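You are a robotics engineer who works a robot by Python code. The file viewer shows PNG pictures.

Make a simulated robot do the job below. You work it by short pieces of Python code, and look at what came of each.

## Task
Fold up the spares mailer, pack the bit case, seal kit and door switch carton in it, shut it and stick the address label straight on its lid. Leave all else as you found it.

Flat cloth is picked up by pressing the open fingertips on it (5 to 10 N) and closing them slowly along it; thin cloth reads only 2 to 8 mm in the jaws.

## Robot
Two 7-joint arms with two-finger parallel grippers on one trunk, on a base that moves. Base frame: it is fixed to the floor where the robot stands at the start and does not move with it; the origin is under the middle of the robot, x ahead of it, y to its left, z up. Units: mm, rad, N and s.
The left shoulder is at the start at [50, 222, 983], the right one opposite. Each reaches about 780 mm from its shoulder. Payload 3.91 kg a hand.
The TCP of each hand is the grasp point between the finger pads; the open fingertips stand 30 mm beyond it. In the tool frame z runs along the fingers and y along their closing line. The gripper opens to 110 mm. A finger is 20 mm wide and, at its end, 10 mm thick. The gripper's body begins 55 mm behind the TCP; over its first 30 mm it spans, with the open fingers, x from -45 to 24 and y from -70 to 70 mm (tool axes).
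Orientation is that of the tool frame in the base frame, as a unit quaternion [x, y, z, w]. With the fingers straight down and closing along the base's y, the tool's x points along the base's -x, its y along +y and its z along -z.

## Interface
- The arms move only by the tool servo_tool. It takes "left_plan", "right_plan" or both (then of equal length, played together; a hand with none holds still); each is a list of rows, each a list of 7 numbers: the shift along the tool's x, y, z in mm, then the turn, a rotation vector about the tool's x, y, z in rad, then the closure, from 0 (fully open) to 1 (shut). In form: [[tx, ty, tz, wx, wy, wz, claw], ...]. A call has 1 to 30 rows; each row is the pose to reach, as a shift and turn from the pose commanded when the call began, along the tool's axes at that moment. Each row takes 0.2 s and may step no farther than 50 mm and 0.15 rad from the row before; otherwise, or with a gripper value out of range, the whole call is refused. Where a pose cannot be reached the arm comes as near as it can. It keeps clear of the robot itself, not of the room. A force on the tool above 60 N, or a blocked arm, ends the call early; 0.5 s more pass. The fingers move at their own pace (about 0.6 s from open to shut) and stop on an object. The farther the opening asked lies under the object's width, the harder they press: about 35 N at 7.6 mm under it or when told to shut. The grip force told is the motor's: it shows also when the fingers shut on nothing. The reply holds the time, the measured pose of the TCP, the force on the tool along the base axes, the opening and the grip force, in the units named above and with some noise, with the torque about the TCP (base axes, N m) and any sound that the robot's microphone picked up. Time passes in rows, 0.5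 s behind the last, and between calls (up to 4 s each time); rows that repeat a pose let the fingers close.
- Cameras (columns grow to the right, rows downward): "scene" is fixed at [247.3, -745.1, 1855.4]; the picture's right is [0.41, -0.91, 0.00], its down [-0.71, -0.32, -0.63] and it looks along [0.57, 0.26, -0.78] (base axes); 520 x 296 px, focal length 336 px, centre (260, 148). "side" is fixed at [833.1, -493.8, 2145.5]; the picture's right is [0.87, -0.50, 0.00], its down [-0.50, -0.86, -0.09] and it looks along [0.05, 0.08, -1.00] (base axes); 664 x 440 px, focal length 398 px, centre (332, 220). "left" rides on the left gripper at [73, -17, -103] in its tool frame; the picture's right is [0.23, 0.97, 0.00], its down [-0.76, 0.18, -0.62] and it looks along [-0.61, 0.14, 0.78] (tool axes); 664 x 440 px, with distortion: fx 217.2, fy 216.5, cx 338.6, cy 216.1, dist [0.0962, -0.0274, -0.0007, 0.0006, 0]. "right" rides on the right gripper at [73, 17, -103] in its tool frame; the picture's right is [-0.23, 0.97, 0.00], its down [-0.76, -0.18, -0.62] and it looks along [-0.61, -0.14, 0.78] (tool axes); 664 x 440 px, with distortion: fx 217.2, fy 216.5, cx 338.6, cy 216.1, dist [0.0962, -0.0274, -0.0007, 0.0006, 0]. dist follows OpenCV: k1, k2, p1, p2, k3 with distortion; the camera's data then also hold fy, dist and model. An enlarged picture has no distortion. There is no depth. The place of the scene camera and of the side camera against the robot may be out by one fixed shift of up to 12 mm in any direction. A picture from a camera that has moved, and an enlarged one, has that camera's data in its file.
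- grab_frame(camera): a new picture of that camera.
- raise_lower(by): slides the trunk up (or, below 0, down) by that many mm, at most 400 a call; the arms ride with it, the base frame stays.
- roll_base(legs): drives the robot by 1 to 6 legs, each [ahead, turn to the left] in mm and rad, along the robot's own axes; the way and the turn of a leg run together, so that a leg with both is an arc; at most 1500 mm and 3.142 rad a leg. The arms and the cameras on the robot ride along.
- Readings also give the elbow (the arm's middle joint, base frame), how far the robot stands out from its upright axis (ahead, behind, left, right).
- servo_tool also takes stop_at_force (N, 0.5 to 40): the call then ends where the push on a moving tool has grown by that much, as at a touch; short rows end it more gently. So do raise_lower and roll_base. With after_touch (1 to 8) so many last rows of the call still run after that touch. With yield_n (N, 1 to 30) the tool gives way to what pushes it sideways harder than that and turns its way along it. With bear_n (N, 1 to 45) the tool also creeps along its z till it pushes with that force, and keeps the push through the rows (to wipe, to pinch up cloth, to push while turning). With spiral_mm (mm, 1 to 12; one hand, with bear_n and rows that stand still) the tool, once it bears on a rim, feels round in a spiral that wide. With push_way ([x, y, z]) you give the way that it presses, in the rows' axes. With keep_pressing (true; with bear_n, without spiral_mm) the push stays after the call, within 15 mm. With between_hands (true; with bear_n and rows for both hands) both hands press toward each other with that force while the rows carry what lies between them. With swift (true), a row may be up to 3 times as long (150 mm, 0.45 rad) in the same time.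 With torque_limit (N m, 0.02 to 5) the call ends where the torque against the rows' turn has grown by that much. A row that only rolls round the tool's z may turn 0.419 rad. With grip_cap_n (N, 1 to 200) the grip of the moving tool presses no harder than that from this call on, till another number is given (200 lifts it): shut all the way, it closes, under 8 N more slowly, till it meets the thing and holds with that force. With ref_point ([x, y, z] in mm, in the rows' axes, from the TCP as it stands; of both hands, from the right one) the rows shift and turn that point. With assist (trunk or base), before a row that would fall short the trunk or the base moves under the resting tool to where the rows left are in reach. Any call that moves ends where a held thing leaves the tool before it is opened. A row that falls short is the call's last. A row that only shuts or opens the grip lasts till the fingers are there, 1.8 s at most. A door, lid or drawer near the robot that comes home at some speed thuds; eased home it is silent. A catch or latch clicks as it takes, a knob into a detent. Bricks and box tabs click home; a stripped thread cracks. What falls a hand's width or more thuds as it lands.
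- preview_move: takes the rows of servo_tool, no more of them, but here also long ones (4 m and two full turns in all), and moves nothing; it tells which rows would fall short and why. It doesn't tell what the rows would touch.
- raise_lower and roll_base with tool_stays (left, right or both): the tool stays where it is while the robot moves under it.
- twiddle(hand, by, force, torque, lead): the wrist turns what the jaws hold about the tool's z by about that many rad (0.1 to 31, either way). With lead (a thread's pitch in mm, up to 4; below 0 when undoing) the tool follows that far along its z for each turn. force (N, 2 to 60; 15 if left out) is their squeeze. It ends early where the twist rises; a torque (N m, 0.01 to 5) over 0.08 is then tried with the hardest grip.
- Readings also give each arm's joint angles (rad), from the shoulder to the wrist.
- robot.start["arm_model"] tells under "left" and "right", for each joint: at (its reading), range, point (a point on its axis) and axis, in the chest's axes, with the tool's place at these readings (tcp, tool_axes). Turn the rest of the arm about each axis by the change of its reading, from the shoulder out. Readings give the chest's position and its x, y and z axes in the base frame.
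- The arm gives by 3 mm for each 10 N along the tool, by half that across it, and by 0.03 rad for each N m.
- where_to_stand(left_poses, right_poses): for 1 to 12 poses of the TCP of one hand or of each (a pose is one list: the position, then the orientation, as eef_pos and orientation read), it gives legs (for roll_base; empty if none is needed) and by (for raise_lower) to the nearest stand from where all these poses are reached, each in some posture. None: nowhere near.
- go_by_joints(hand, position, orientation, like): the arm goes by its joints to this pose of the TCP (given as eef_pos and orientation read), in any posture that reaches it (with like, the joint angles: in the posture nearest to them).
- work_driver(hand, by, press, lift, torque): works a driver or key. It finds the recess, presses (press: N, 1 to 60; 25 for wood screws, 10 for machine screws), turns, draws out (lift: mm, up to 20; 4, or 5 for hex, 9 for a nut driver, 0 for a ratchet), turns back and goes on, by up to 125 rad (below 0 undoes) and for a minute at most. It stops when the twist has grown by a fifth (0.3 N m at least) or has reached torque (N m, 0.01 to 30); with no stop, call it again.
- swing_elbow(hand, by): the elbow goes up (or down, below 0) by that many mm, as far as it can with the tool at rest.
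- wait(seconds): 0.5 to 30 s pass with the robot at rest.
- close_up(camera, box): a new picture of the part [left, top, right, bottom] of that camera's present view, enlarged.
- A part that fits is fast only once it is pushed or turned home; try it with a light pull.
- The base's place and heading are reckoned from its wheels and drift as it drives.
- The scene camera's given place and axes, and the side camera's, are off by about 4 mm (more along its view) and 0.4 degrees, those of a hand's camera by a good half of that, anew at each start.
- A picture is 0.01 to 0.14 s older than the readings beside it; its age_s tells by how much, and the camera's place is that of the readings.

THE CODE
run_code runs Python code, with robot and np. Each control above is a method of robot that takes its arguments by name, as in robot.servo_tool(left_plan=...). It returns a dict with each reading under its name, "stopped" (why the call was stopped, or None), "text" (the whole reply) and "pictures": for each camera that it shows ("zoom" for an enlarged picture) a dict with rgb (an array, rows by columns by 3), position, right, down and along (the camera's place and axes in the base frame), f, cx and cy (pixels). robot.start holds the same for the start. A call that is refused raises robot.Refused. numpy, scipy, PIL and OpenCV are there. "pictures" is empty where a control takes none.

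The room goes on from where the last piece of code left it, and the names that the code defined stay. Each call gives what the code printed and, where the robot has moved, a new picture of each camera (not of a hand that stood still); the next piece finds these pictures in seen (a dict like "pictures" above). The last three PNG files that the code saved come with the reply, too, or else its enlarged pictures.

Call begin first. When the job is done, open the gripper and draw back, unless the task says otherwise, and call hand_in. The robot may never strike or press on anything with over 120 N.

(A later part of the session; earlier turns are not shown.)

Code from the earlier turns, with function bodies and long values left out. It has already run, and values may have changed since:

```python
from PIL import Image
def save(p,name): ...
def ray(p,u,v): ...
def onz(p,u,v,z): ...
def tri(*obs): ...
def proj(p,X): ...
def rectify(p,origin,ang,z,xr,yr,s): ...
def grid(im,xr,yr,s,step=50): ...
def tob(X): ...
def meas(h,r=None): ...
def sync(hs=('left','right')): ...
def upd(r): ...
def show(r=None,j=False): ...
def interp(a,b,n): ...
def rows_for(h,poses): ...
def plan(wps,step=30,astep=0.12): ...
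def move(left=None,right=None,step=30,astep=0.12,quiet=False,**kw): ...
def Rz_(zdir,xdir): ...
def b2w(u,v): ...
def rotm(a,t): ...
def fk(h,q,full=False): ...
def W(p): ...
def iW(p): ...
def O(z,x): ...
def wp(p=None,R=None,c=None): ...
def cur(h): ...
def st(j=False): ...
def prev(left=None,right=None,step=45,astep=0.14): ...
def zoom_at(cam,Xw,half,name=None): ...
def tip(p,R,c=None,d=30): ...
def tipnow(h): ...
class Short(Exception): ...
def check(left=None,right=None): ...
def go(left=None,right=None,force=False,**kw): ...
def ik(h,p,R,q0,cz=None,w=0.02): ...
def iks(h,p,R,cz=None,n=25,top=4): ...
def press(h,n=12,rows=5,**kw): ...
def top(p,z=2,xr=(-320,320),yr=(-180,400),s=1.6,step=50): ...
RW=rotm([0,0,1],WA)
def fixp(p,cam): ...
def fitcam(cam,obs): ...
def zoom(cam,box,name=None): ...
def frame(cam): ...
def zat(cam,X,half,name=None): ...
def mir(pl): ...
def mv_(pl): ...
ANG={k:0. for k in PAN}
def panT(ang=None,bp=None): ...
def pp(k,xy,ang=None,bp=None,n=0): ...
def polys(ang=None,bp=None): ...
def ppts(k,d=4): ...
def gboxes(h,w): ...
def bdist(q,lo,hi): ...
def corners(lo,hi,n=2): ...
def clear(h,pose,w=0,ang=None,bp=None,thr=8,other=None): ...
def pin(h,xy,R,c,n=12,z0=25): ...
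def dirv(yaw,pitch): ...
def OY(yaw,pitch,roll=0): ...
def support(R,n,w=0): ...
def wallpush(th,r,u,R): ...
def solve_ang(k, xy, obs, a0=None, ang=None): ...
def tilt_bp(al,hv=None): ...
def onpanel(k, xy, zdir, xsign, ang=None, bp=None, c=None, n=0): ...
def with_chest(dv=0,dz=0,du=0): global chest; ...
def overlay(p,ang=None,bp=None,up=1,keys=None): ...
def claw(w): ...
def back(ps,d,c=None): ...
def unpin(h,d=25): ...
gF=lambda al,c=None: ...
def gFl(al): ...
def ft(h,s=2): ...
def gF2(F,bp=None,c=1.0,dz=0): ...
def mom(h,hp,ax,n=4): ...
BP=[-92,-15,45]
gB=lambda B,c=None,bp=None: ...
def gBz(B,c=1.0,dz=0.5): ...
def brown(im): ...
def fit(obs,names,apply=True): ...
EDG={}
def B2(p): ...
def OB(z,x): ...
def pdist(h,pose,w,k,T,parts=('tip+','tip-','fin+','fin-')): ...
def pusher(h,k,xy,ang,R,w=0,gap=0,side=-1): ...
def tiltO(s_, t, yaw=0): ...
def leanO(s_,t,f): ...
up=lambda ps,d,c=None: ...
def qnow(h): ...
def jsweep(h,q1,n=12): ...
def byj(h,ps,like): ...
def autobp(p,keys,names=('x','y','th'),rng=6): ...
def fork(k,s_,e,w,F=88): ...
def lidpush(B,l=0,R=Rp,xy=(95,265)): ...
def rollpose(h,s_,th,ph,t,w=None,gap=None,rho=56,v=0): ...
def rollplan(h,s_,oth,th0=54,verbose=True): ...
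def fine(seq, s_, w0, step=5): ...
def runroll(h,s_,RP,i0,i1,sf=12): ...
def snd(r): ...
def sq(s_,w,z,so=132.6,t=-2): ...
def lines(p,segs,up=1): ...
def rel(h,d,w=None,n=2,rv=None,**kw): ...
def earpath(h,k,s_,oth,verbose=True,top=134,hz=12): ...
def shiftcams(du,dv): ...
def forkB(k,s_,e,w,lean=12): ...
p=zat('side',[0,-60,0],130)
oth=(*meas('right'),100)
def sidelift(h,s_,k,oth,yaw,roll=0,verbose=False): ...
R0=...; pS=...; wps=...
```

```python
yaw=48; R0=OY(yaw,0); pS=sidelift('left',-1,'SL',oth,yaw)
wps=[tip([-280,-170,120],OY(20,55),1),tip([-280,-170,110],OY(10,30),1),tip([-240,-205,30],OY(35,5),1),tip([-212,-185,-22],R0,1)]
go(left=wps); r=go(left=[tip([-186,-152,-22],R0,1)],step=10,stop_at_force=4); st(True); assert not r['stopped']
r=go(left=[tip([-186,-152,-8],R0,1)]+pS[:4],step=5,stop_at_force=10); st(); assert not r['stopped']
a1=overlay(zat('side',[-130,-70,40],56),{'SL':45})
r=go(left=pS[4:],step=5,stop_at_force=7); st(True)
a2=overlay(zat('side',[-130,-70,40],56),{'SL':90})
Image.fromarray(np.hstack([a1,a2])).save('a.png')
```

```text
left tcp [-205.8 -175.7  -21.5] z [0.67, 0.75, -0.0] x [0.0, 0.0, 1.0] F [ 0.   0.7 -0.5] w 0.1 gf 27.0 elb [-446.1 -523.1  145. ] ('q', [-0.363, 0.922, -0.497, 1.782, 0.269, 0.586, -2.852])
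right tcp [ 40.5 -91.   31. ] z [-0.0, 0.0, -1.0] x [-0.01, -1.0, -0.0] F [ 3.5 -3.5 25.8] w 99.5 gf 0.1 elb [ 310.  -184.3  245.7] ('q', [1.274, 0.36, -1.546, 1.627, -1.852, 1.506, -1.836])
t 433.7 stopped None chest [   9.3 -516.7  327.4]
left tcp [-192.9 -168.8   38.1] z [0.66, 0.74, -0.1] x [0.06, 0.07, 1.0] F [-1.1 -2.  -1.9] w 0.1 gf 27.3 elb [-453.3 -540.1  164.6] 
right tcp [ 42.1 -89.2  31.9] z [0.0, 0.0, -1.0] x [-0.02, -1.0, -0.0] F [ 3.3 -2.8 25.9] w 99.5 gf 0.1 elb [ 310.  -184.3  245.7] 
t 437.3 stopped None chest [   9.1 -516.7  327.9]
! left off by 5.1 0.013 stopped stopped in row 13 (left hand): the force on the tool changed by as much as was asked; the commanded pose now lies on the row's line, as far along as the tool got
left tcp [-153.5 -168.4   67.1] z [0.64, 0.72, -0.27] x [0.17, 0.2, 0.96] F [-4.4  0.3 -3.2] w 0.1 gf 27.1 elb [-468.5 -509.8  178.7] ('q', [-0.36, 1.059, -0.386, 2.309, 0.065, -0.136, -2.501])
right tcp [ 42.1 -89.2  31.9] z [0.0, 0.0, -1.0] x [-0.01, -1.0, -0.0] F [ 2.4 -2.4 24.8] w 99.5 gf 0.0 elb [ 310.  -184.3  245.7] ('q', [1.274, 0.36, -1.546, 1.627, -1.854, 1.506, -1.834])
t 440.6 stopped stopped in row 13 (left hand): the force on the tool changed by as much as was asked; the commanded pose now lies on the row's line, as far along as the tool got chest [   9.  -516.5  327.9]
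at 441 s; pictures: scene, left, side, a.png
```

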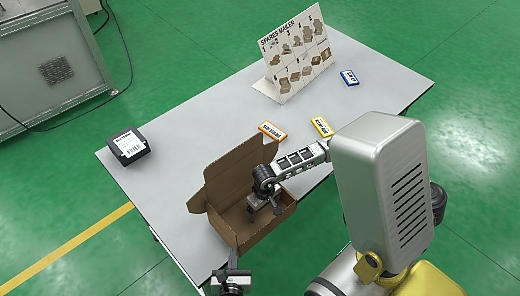

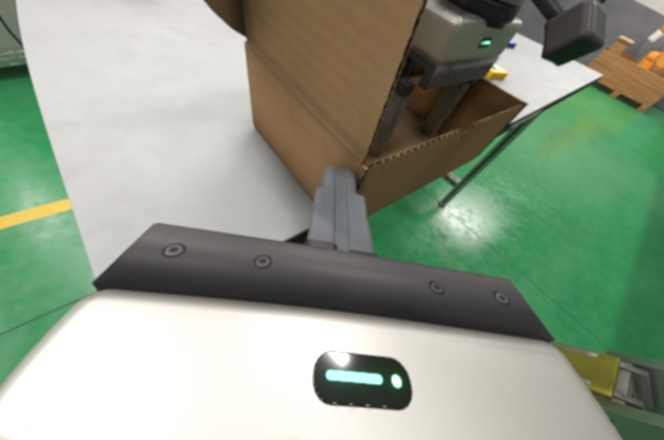

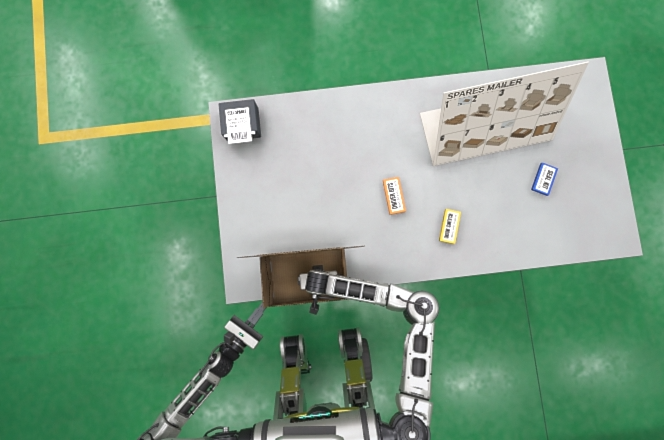

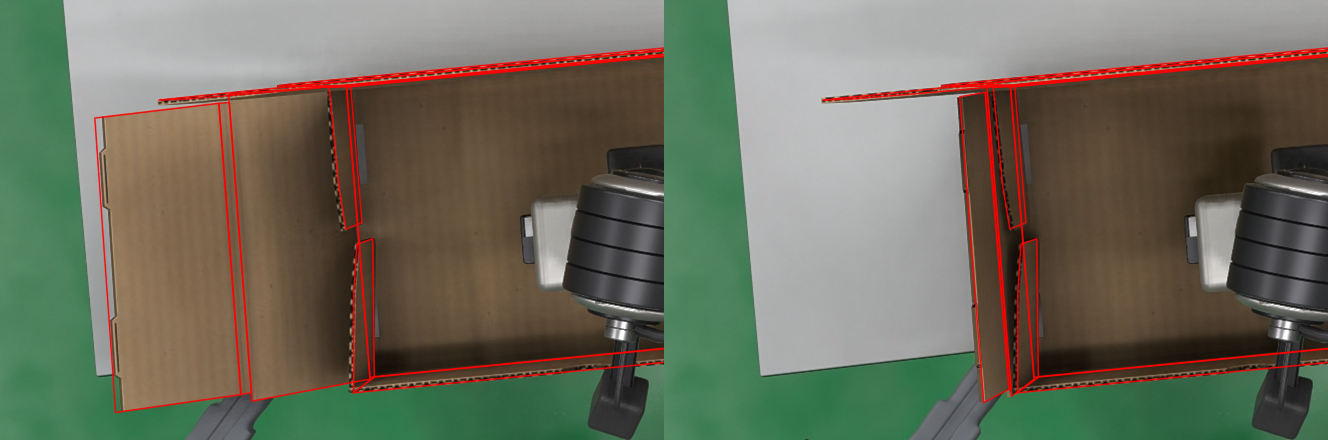

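```python
go(left=pS[::-1][1:4]+[tip([-193,-150,30],OY(yaw,6),1),tip([-235,-200,35],OY(40,6),1)],step=10)
ANG['SL']=54
oth=(*meas('right'),100)
RPL=rollplan('left',-1,oth,verbose=False)
for ps,ang in RPL: 
    cl=[c for c in clear('left',ps,(1-ps[2])*110,ang,thr=5,other=oth) if c[1][:3] not in ('tip','fin') or c[2][0] not in 'SMIFB']
    if cl: print(ang,cl)
wps=[tip([-300,-200,70],OY(20,20),1),tip([-300,-140,110],OY(0,28),1)]
w2=[tip([-290,-100,110],OY(0,28,45),1),back(RPL[0][0],25),RPL[0][0]]
print((RW.T@w2[0][1])[:,0]); print([c for q in plan({'left':wps+w2})['left'] for c in clear('left',q,0)])
print(check(left=wps+w2+[q[0] for q in RPL[1:]]))
Image.fromarray(overlay(zat('side',[-130,-70,40],56))).save('a.png')
```

```text
[ 0.3 -0.7  0.6]
[]
(True, 'every row is in reach')
at 444 s; pictures: scene, left, side, a.png
```

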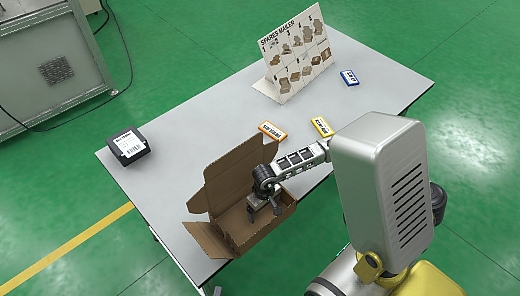

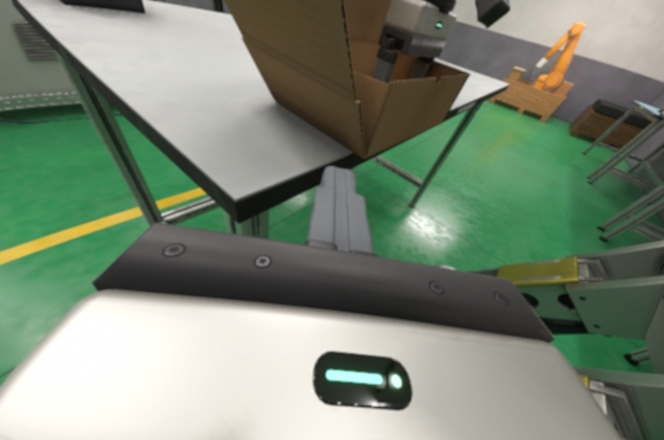

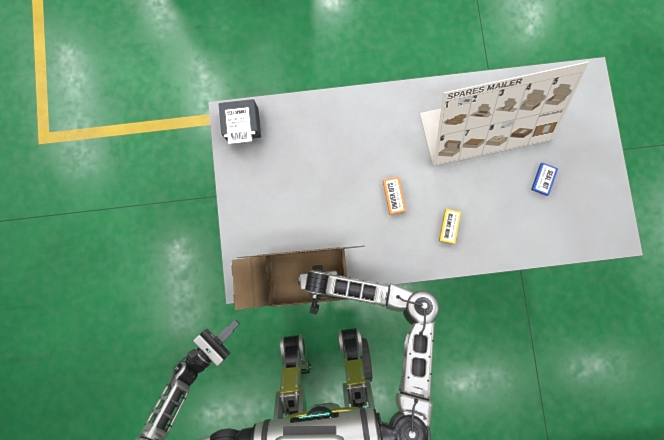

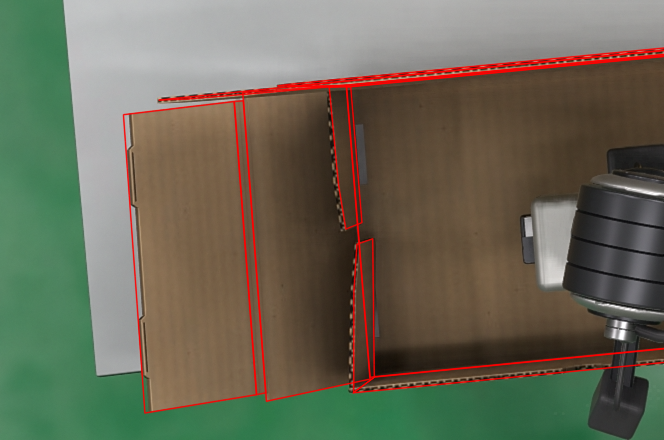

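```python
go(left=wps+w2); st(True)
r=runroll('left',-1,RPL,0,4); assert not r['stopped']
r=runroll('left',-1,RPL,4,9)
```

```text
left tcp [-251.1  -77.5  108.9] z [0.88, -0.01, -0.47] x [-0.02, -1.0, -0.01] F [-0.7  0.3 -0.5] w 0.1 gf 26.8 elb [-421.8 -359.1  146.4] ('q', [0.469, 0.787, -0.234, 1.454, -1.227, 1.627, -2.929])
right tcp [ 42.  -89.   31.9] z [0.0, 0.0, -1.0] x [-0.01, -1.0, -0.0] F [ 3.7 -1.9 25. ] w 99.5 gf 0.1 elb [ 310.  -184.3  245.7] ('q', [1.274, 0.358, -1.548, 1.627, -1.854, 1.506, -1.834])
t 450.4 stopped None chest [   9.2 -516.7  327.8]
left tcp [-136.   -79.8  152.1] z [0.58, -0.01, -0.82] x [-0.02, -1.0, -0.0] F [-2.  -0.2 -0.4] w 29.6 gf 0.1 elb [-393.6 -287.9  176. ] 
right tcp [ 41.9 -89.1  31.9] z [0.0, 0.0, -1.0] x [-0.01, -1.0, -0.0] F [ 3.2 -1.5 25.6] w 99.5 gf 0.1 elb [ 310.  -184.3  245.7] 
t 456.6 stopped None chest [   9.1 -516.6  327.8]
left tcp [-105.4  -81.   102. ] z [0.22, 0.0, -0.98] x [-0.02, -1.0, -0.01] F [ 0.4 -0.2  2.2] w 70.5 gf 0.5 elb [-361.7 -245.8  195.8] 
right tcp [ 41.9 -89.   31.9] z [0.0, 0.0, -1.0] x [-0.01, -1.0, -0.0] F [ 2.2 -3.1 25.1] w 99.5 gf 0.1 elb [ 310.  -184.3  245.7] 
t 460.6 stopped None chest [   9.3 -516.7  327.2]
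at 461 s; pictures: scene, left, side, a.png
```

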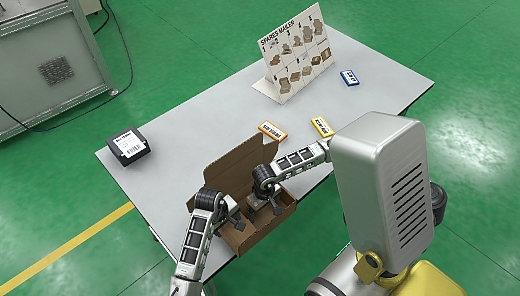

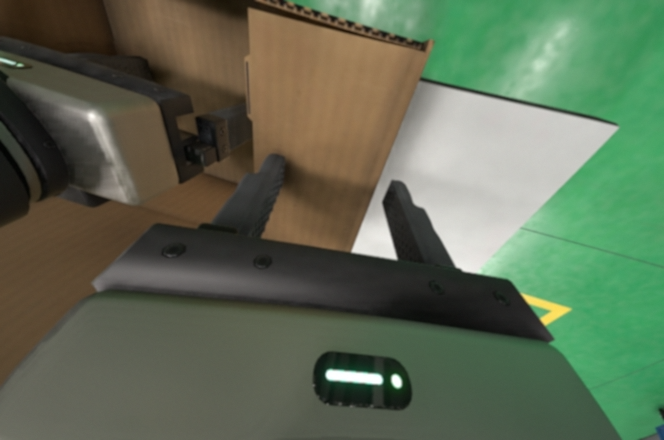

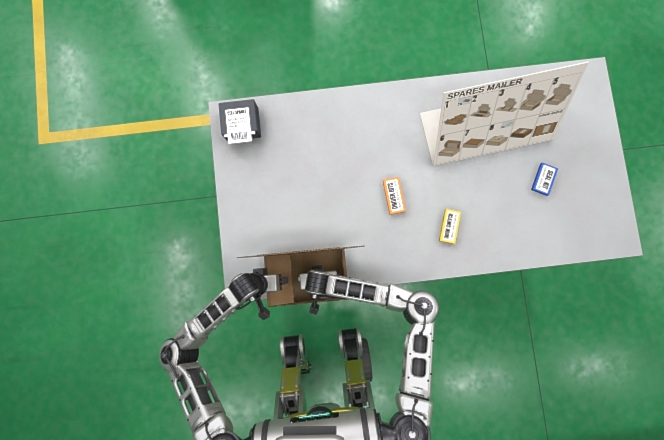

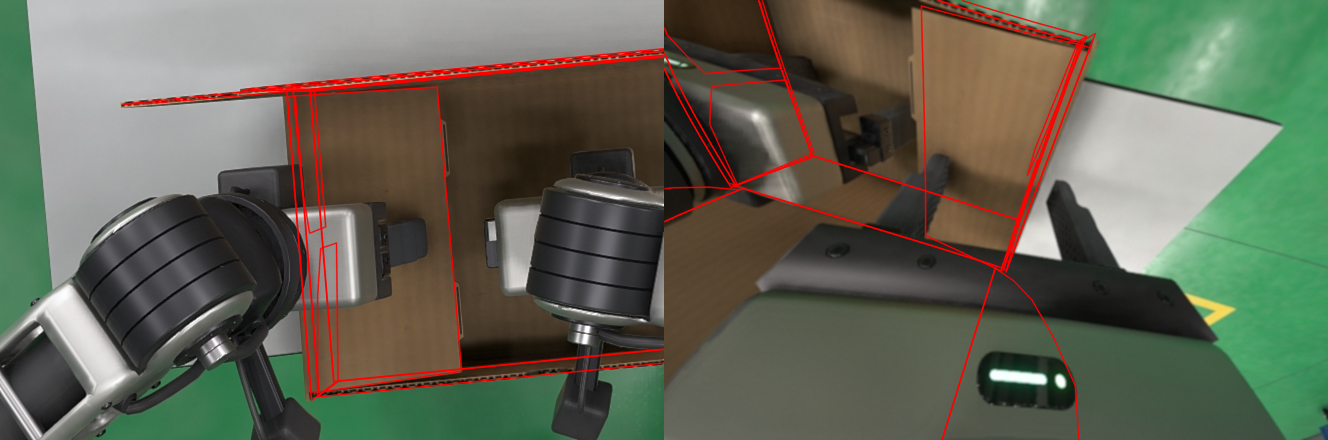

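```python
r=runroll('left',-1,RPL,9,14); assert not r['stopped']
move(left=[sq(-1,32,26,131.5)]*2,quiet=True); move(left=[sq(-1,32,15,131.5)],step=3); 
rel('left',[0,0,0]); rel('left',[-2.5,0,1],27); rel('left',[-2.5,0,1],22); rel('left',[-3,0,1.5],17.5)
a1=np.asarray(zoom('right',[440,20,660,260])['rgb']); Image.fromarray(a1).save('b.png')
```

```text
! left off by 12.0 0.003 stopped stopped in row 13 (left hand): the force on the tool changed by as much as was asked; the commanded pose now lies on the row's line, as far along as the tool got
left tcp [-107.3  -79.    71. ] z [0.0, 0.0, -1.0] x [-0.01, -1.0, -0.0] F [-3.8  0.7  0.6] w 35.9 gf 4.0 elb [-343.5 -229.7  200.4] 
right tcp [ 41.9 -89.   31.9] z [0.0, 0.0, -1.0] x [-0.01, -1.0, -0.0] F [ 2.3 -1.6 25.1] w 99.7 gf 0.0 elb [ 310.  -187.8  243. ] 
t 463.7 stopped stopped in row 13 (left hand): the force on the tool changed by as much as was asked; the commanded pose now lies on the row's line, as far along as the tool got chest [   8.8 -516.6  326.4]
Traceback (most recent call last):
  File "code83", line 2, in <module>
    r=runroll('left',-1,RPL,9,14); assert not r['stopped']
                                          ^^^^^^^^^^^^^^^^
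AssertionError
at 464 s; pictures: scene, left, side, a.png
```

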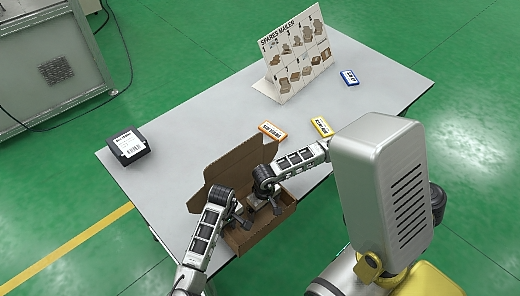

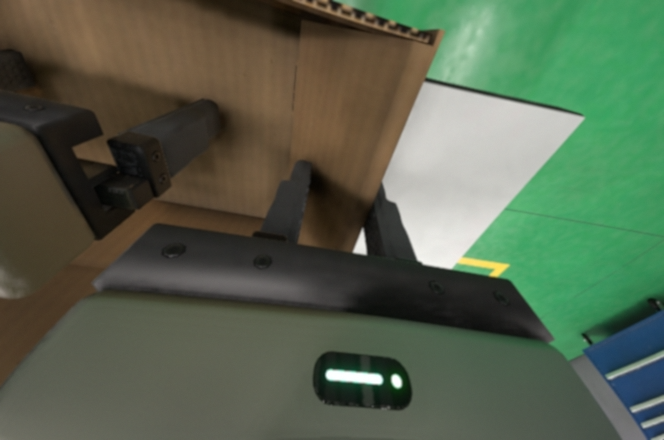

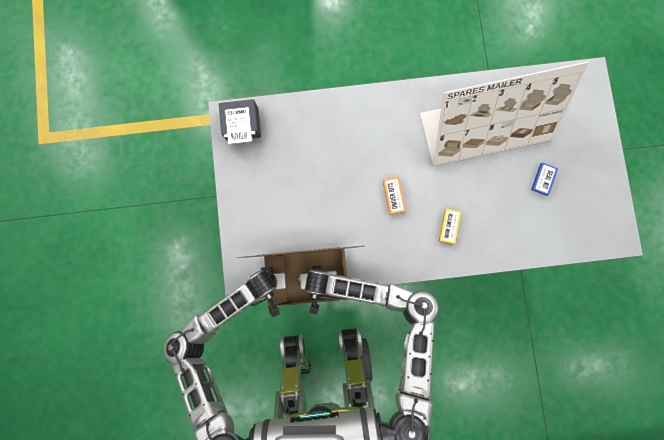

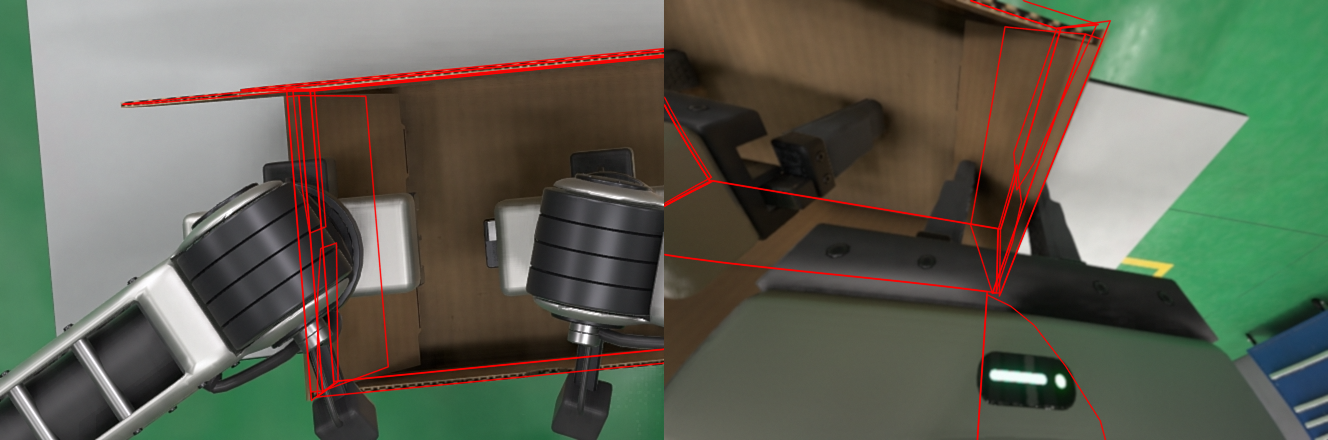

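```python
sync(['left'])
def sqstep(h,s_,w,z,so,t):
    ps=sq(s_,w,z,so,t); r=move(**{h:[ps,ps]},step=6,quiet=True)
    print('w',w,'tip',tipnow(h),'F',RW.T@np.array(r[h+'_contact_force']),'w',r[h+'_width'],'gf',r[h+'_finger_force']); snd(r); return r
for w,z,so,t in ((39.5,38,131.5,0),(36,31,132,-1),(32,25,132.5,-2),(32,17,132.8,-2),(28,15,133,-2),(24,15.5,133.3,-2)):
    r=sqstep('left',-1,w,z,so,t)
    if np.linalg.norm(r['left_contact_force'])>14: break
a1=np.asarray(zoom('right',[440,20,660,260])['rgb']); Image.fromarray(a1).save('b.png')
```

```text
w 39.5 tip [-106.3  -79.1   39.7] F [1.  0.3 1. ] w 43.1 gf 0.7
w 36 tip [-108.2  -79.8   32.7] F [0.9 0.6 2.5] w 36.1 gf 0.6
w 32 tip [-110.8  -79.4   26.8] F [ 1.4 -0.2  1.4] w 32.4 gf 0.3
w 32 tip [-111.3  -78.6   18.7] F [0.9 0.1 2.6] w 32.4 gf 0.9
w 28 tip [-111.5  -77.9   18.9] F [ 1.2 -0.4  7. ] w 29.2 gf 9.4
w 24 tip [-112.9  -78.7   18.6] F [ 3.4 -0.4  4.7] w 27.1 gf 14.2
at 469 s; pictures: scene, left, side, b.png
```

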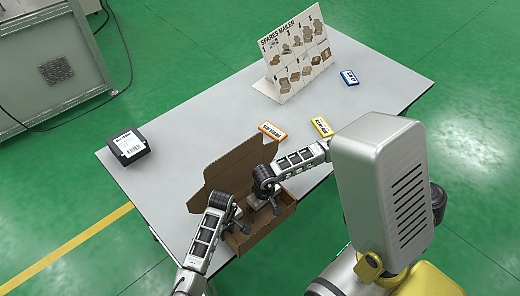

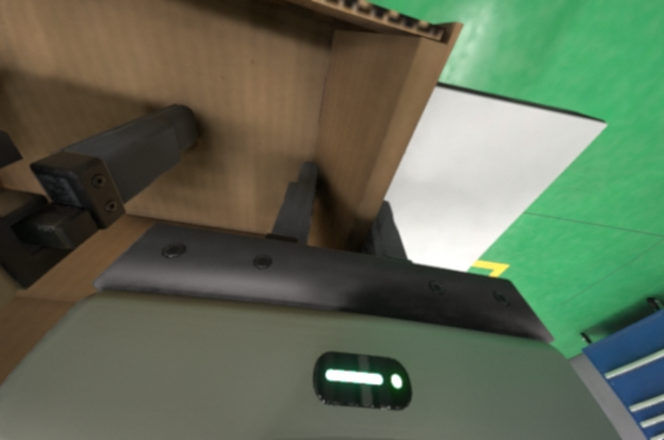

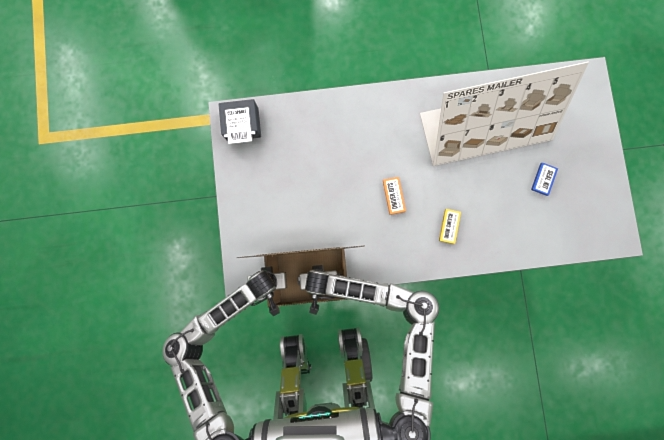

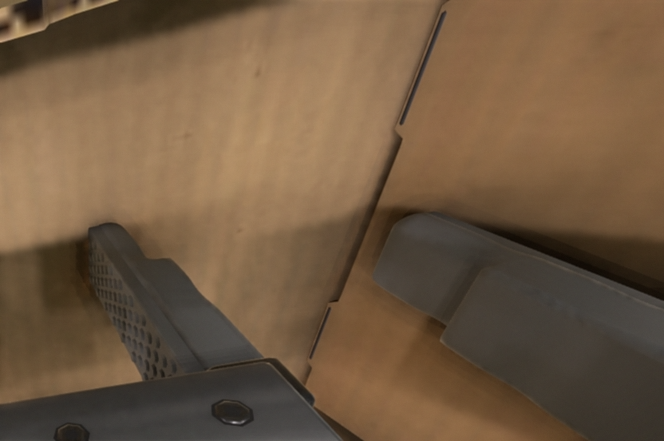

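```python
rel('left',[-3,0,4],20.5); rel('left',[-3,0,2.5],17); 
r=rel('left',[-2.5,0,1],13.5)
a1=np.asarray(zoom('right',[440,20,660,260])['rgb']); Image.fromarray(a1).save('b.png'); st()
```

```text
left tip [-115.1  -79.8   18.8] F [ 6.2  2.8 -1.8] w 24.5 gf 18.1
left tip [-119.4  -78.6   21.2] F [5.6 1.1 0.2] w 18.3 gf 4.2
left tip [-121.3  -79.1   21.7] F [ 5.8  0.9 -1.4] w 14.8 gf 9.1
left tcp [-120.9  -79.1   51.7] z [-0.01, -0.0, -1.0] x [-0.02, -1.0, 0.0] F [ 5.8  0.9 -1.4] w 14.8 gf 9.1 elb [-354.1 -236.3  200.7] 
right tcp [ 40.5 -89.7  32. ] z [0.0, 0.0, -1.0] x [-0.01, -1.0, -0.0] F [ 1.  -2.9 24.9] w 99.6 gf 0.1 elb [ 311.8 -184.8  244.9] 
t 471.2 stopped None chest [  10.4 -516.7  326.9]
at 471 s; pictures: scene, left, side, b.png
```

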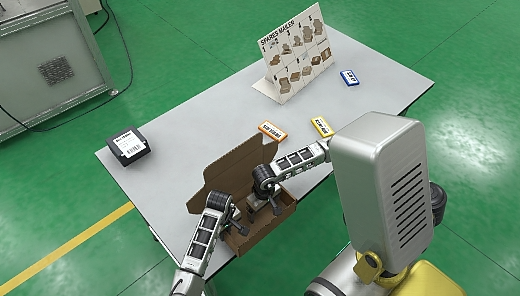

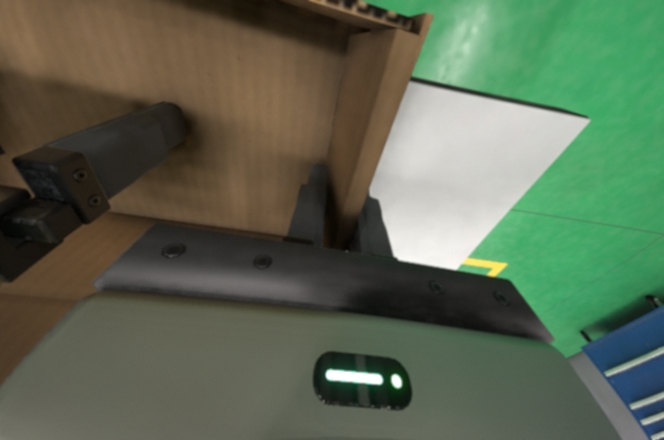

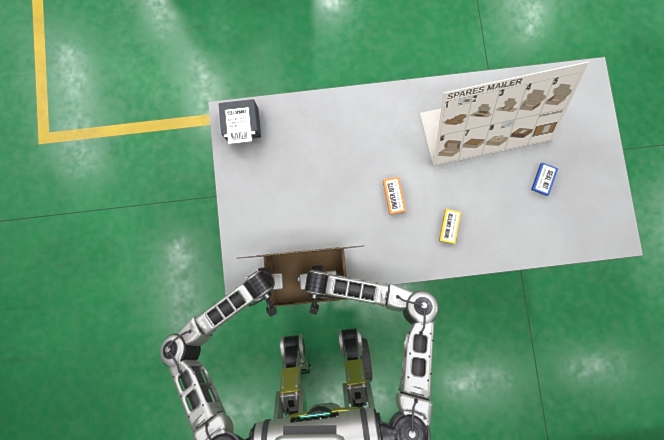

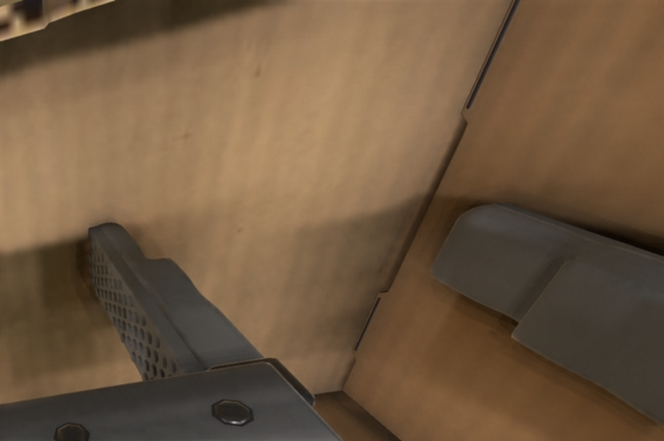

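```python
rel('left',[-2,0,1],10); rel('left',[-1,0,0],6.5); r=rel('left',[1,0,-6],3,n=3)
a0=np.asarray(zoom('right',[440,20,660,260])['rgb'])
if r['left_width']<10.5:
    rel('left',[1.5,0,2],13); rel('left',[1,0,0],19); rel('left',[1,0,0],28,n=3)
a1=np.asarray(zoom('right',[440,20,660,260])['rgb']); Image.fromarray(np.hstack([a0,a1])).save('b.png'); st()
```

```text
left tip [-123.   -79.6   22.5] F [ 6.2  1.7 -2.2] w 11.4 gf 7.2
left tip [-122.5  -77.9   22.1] F [ 7.1 -0.3 -2.7] w 9.2 gf 21.0
left tip [-122.4  -77.9   22.1] F [ 2.7 -1.3  6.7] w 9.1 gf 24.4
left tip [-124.7  -78.8   21.1] F [ 3.9  0.4 -0.8] w 13.6 gf 2.0
left tip [-124.1  -79.1   21.5] F [ 0.3 -0.1  0.5] w 19.4 gf 0.0
left tip [-123.7  -78.4   21. ] F [-0.1 -0.2 -0.1] w 28.3 gf 0.1
left tcp [-122.8  -78.5   51. ] z [-0.03, 0.01, -1.0] x [-0.01, -1.0, -0.0] F [-0.1 -0.2 -0.1] w 28.3 gf 0.1 elb [-355.8 -237.4  202.9] 
right tcp [ 40.2 -89.3  30.9] z [0.0, 0.0, -1.0] x [-0.01, -1.0, -0.0] F [ 0.  -1.7 25.2] w 99.6 gf 0.1 elb [ 310.3 -187.8  242.9] 
t 476.2 stopped None chest [  10.  -517.   326.9]
at 476 s; pictures: scene, left, side, b.png
```

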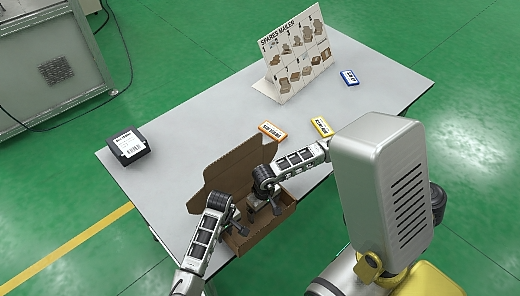

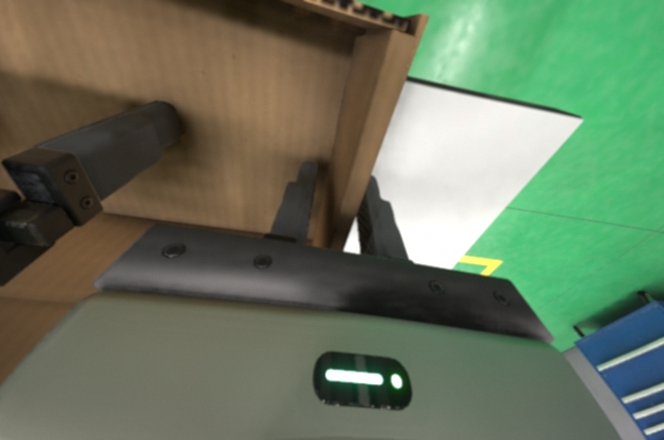

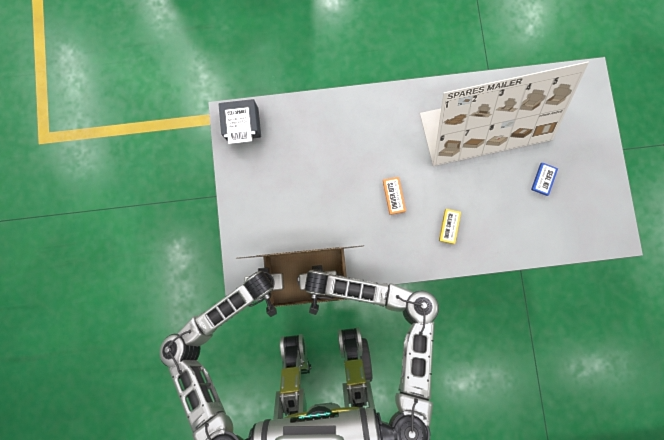

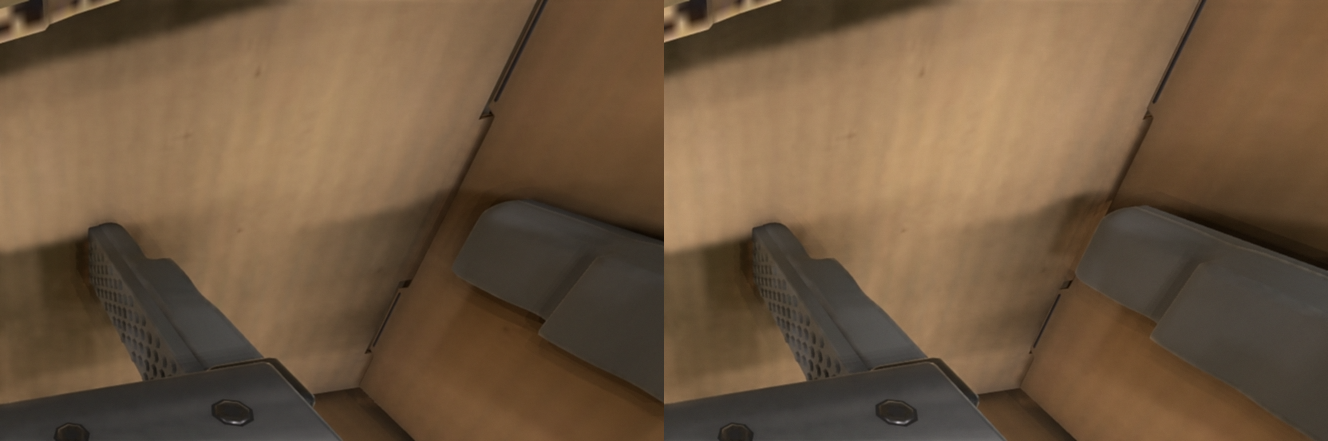

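```python
ANG.update({'SL':90,'ML':90,'IL':90,'FL':90,'BL':90})
sync(['left']); Rv=tiltO(1,0)
go(left=[tip(B2([-126,0,100]),Rv,claw(28))],step=15); go(left=[tip(B2([-117,0,98]),Rv,1)]*3)
r=go(left=[tip(B2([-117,0,72]),Rv,1)],step=2,stop_at_force=4,quiet=True); snd(r); print(tipnow('left'))
for n in (10,20):
    r=upd(robot.servo_tool(left_plan=[[0,0,0,0,0,0,1]]*6,bear_n=n)); sync(['left']); snd(r); print(n,tipnow('left'),RW.T@np.array(r['left_contact_force']))
a1=np.asarray(zoom('right',[440,20,660,260])['rgb']); Image.fromarray(a1).save('b.png')
```

```text
[-112.9  -80.6   81.4]
10 [-109.7  -78.8   79.8] [ 0.4 -0.   8.4]
20 [-107.9  -79.8   62.6] [ 4.8 -1.   5.8]
at 484 s; pictures: scene, left, side, b.png
```

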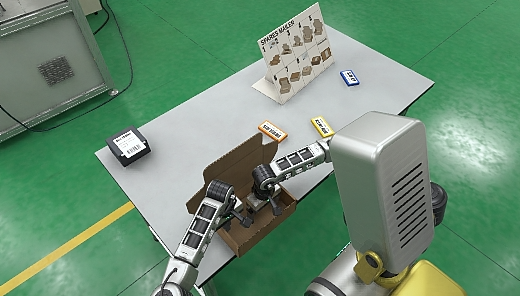

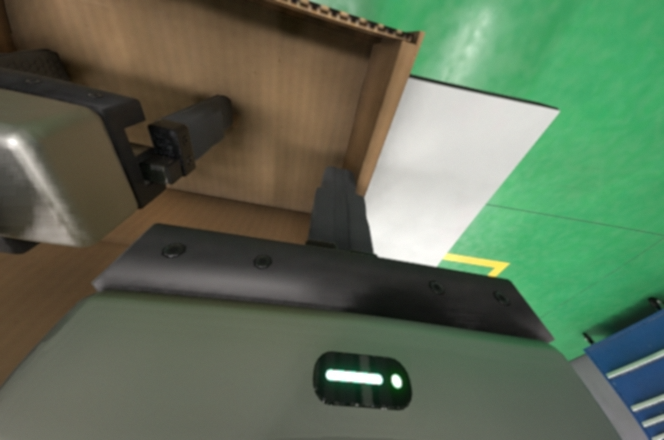

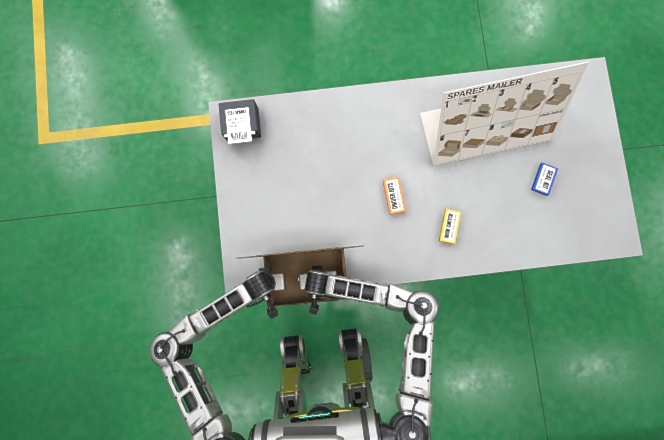

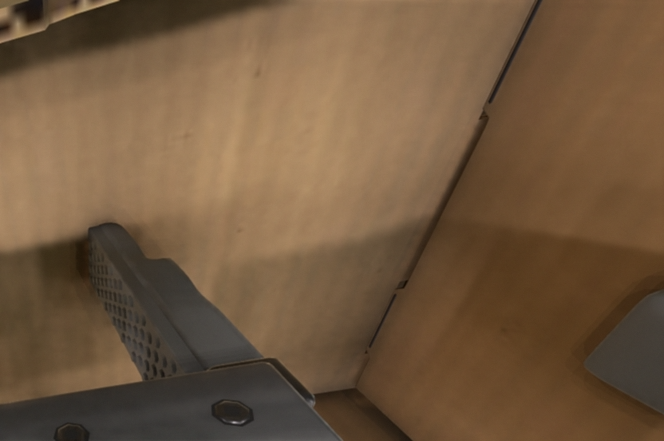

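```python
sync(['left']); go(left=[tip([-105,-80,64],Rv,1),tip([-105,-80,105],Rv,1)],step=10)
Rx=OB([0,0,-1],[0.7,-0.7,0])
print(clear('left',tip([-122,-80,80],Rx,1),0,other=(*meas('right'),100)))
go(left=[tip([-122,-80,95],Rx,1)]); 
r=go(left=[tip([-122,-80,74],Rx,1)],step=2,stop_at_force=4,quiet=True); snd(r); print(tipnow('left'))
sync(['left'])
for i in range(3):
    r=rel('left',[0,0,-3.5],n=3)
a1=np.asarray(zoom('right',[440,20,660,260])['rgb']); Image.fromarray(a1).save('b.png')
```

```text
[(-0.2, 'tip+', 'IL'), (-0.2, 'tip+', 'ML'), (-0.2, 'tip+', 'SL'), (-0.2, 'tip-', 'IL'), (-0.2, 'tip-', 'ML'), (-0.2, 'tip-', 'SL'), (14.5, 'cam', 'OTHER w2')]
[-126.8  -81.5   81.5]
left tip [-126.7  -81.4   81.2] F [-1.9 -1.5  7.1] w 0.0 gf 24.4
left tip [-126.6  -81.2   81. ] F [-2.  -5.7 13.4] w 0.0 gf 23.9
left tip [-125.1  -79.8   80.6] F [-1.9 -4.  21.8] w 0.0 gf 24.4
at 492 s; pictures: scene, left, side, b.png
```

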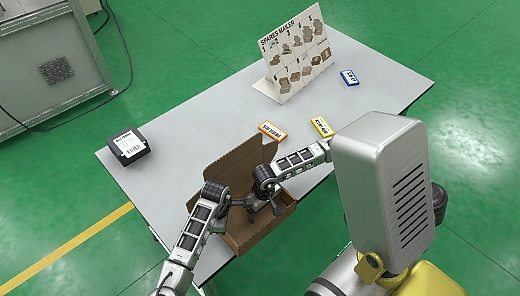

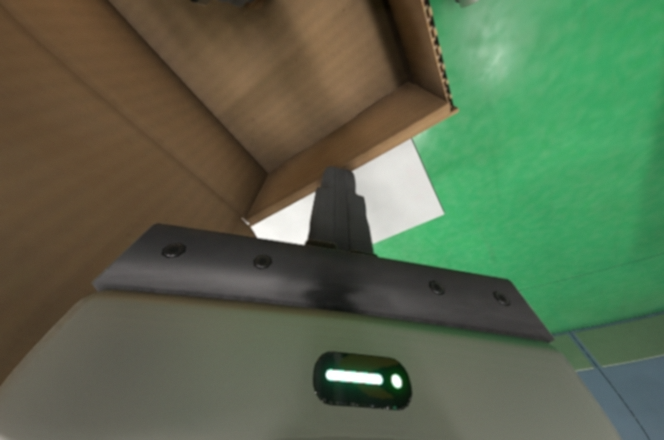

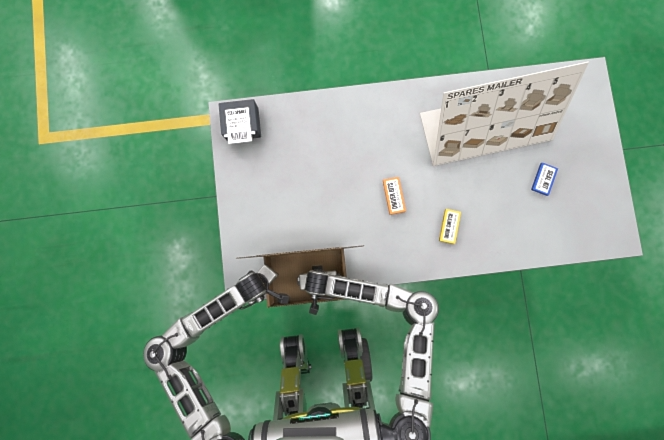

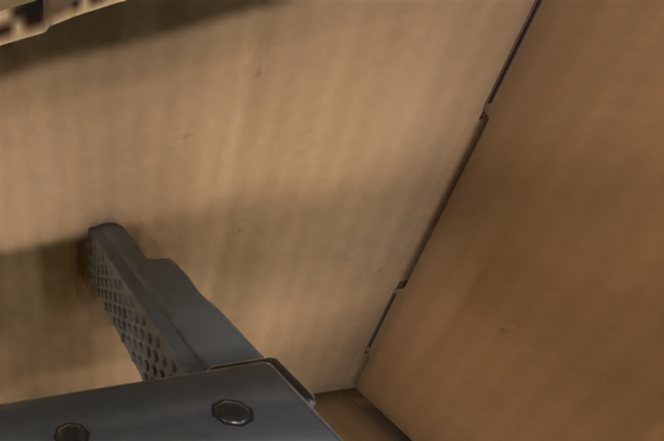

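```python
def lift(h,d=20):
    rel(h,[0,0,d],n=3); sync([h])
lift('left',30)
go(left=[tip([-200,-100,130],Rv,1)])
unpin('right',20); go(right=[tip(B2([40,-10,125]),Rv,claw(100))]); go(right=[tip([170,-95,110],OY(180,45),claw(100))])
Rt=leanO(-1,-18,0)
go(left=[tip([-119,-80,100],Rt,1)]); print(tipnow('left'))
a0=np.asarray(zat('right',B2([-120,0,40]),56)['rgb'])
r=go(left=[tip([-119,-80,74],Rt,1)],step=2,stop_at_force=4,quiet=True); snd(r); print(tipnow('left')); sync(['left'])
for i in range(4):
    r=rel('left',[0,0,-3.2],n=3)
    if 'click' in r['text']: break
a1=np.asarray(zat('right',B2([-120,0,40]),56)['rgb']); Image.fromarray(np.hstack([a0,a1])).save('b.png')
```

```text
left tip [-126.7  -78.1   99.2] F [-0.   1.  -0.4] w 0.0 gf 24.3
[-118.2  -83.4  102.1]
[-117.2  -82.2   80.4]
left tip [-117.2  -82.2   80. ] F [0.  0.1 6.9] w 0.0 gf 24.0
left tip [-117.4  -80.9   79.5] F [-0.1  0.3 12.4] w 0.0 gf 23.8
left tip [-117.2  -80.8   79.2] F [ 0.1  0.8 17. ] w 0.0 gf 24.4
left tip [-117.1  -81.    78.7] F [-0.4 -0.6 23.9] w 0.0 gf 24.4
at 508 s; pictures: scene, right, left, side, b.png
```

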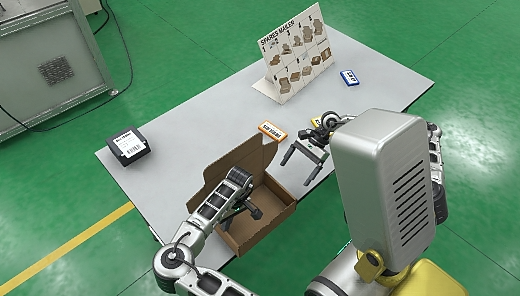

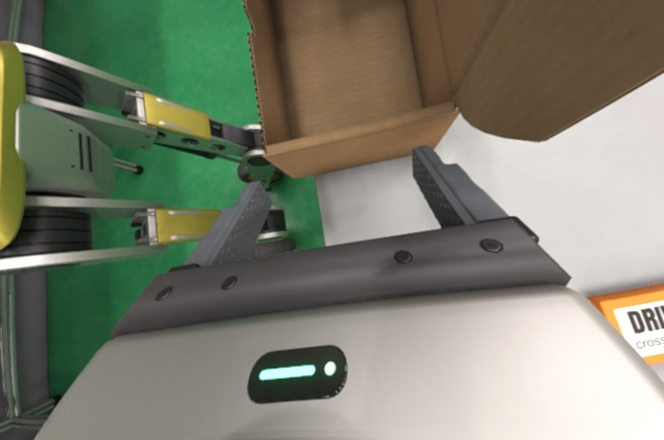

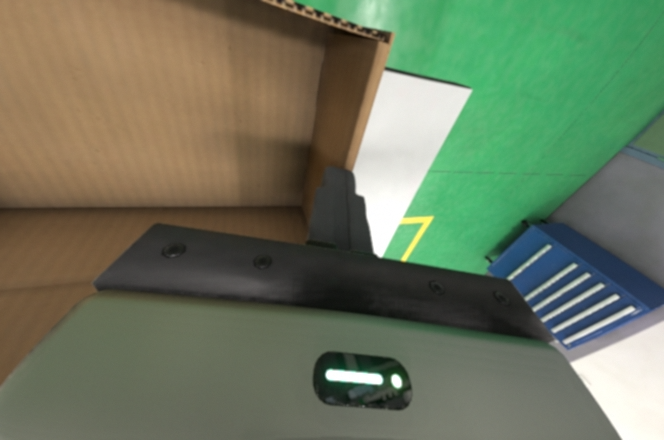

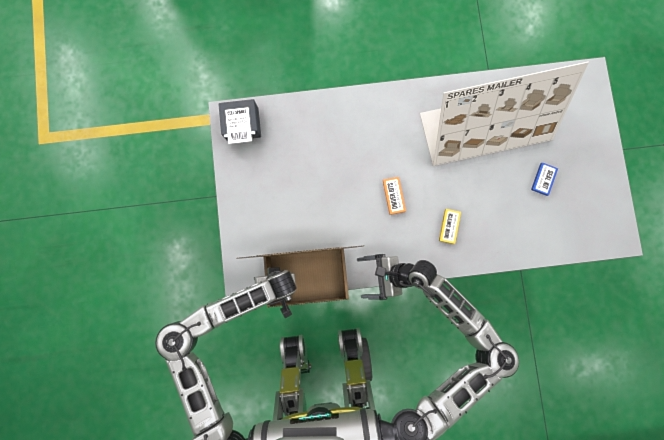

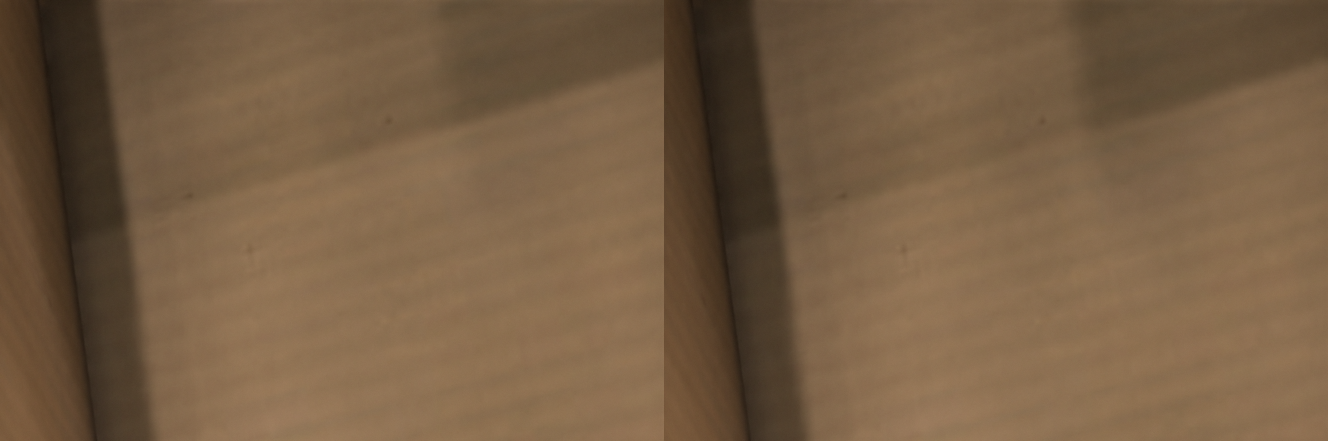

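```python
go(right=[tip([150,-95,150],OY(180,18),claw(100))])
a0=np.asarray(zat('right',B2([-120,0,10]),58)['rgb']); b0=np.asarray(zat('left',B2([-120,-42,5]),58)['rgb'])
r=rel('left',[0,0,8],n=3); r=rel('left',[0,0,12],n=4); sync(['left']); r=upd(robot.wait(seconds=2)); snd(r)
a1=np.asarray(zat('right',B2([-120,0,10]),58)['rgb']); b1=np.asarray(zat('left',B2([-120,-42,5]),58)['rgb'])
Image.fromarray(np.vstack([np.hstack([a0,a1])[:440],np.hstack([b0,b1])[:440]])).save('b.png')
```

```text
left tip [-118.1  -82.9   78.9] F [2.  1.4 6. ] w 0.0 gf 24.1
left tip [-117.6  -83.3   87.3] F [-0.9 -0.1  0.4] w 0.0 gf 24.4
at 514 s; pictures: scene, right, left, side, b.png
```

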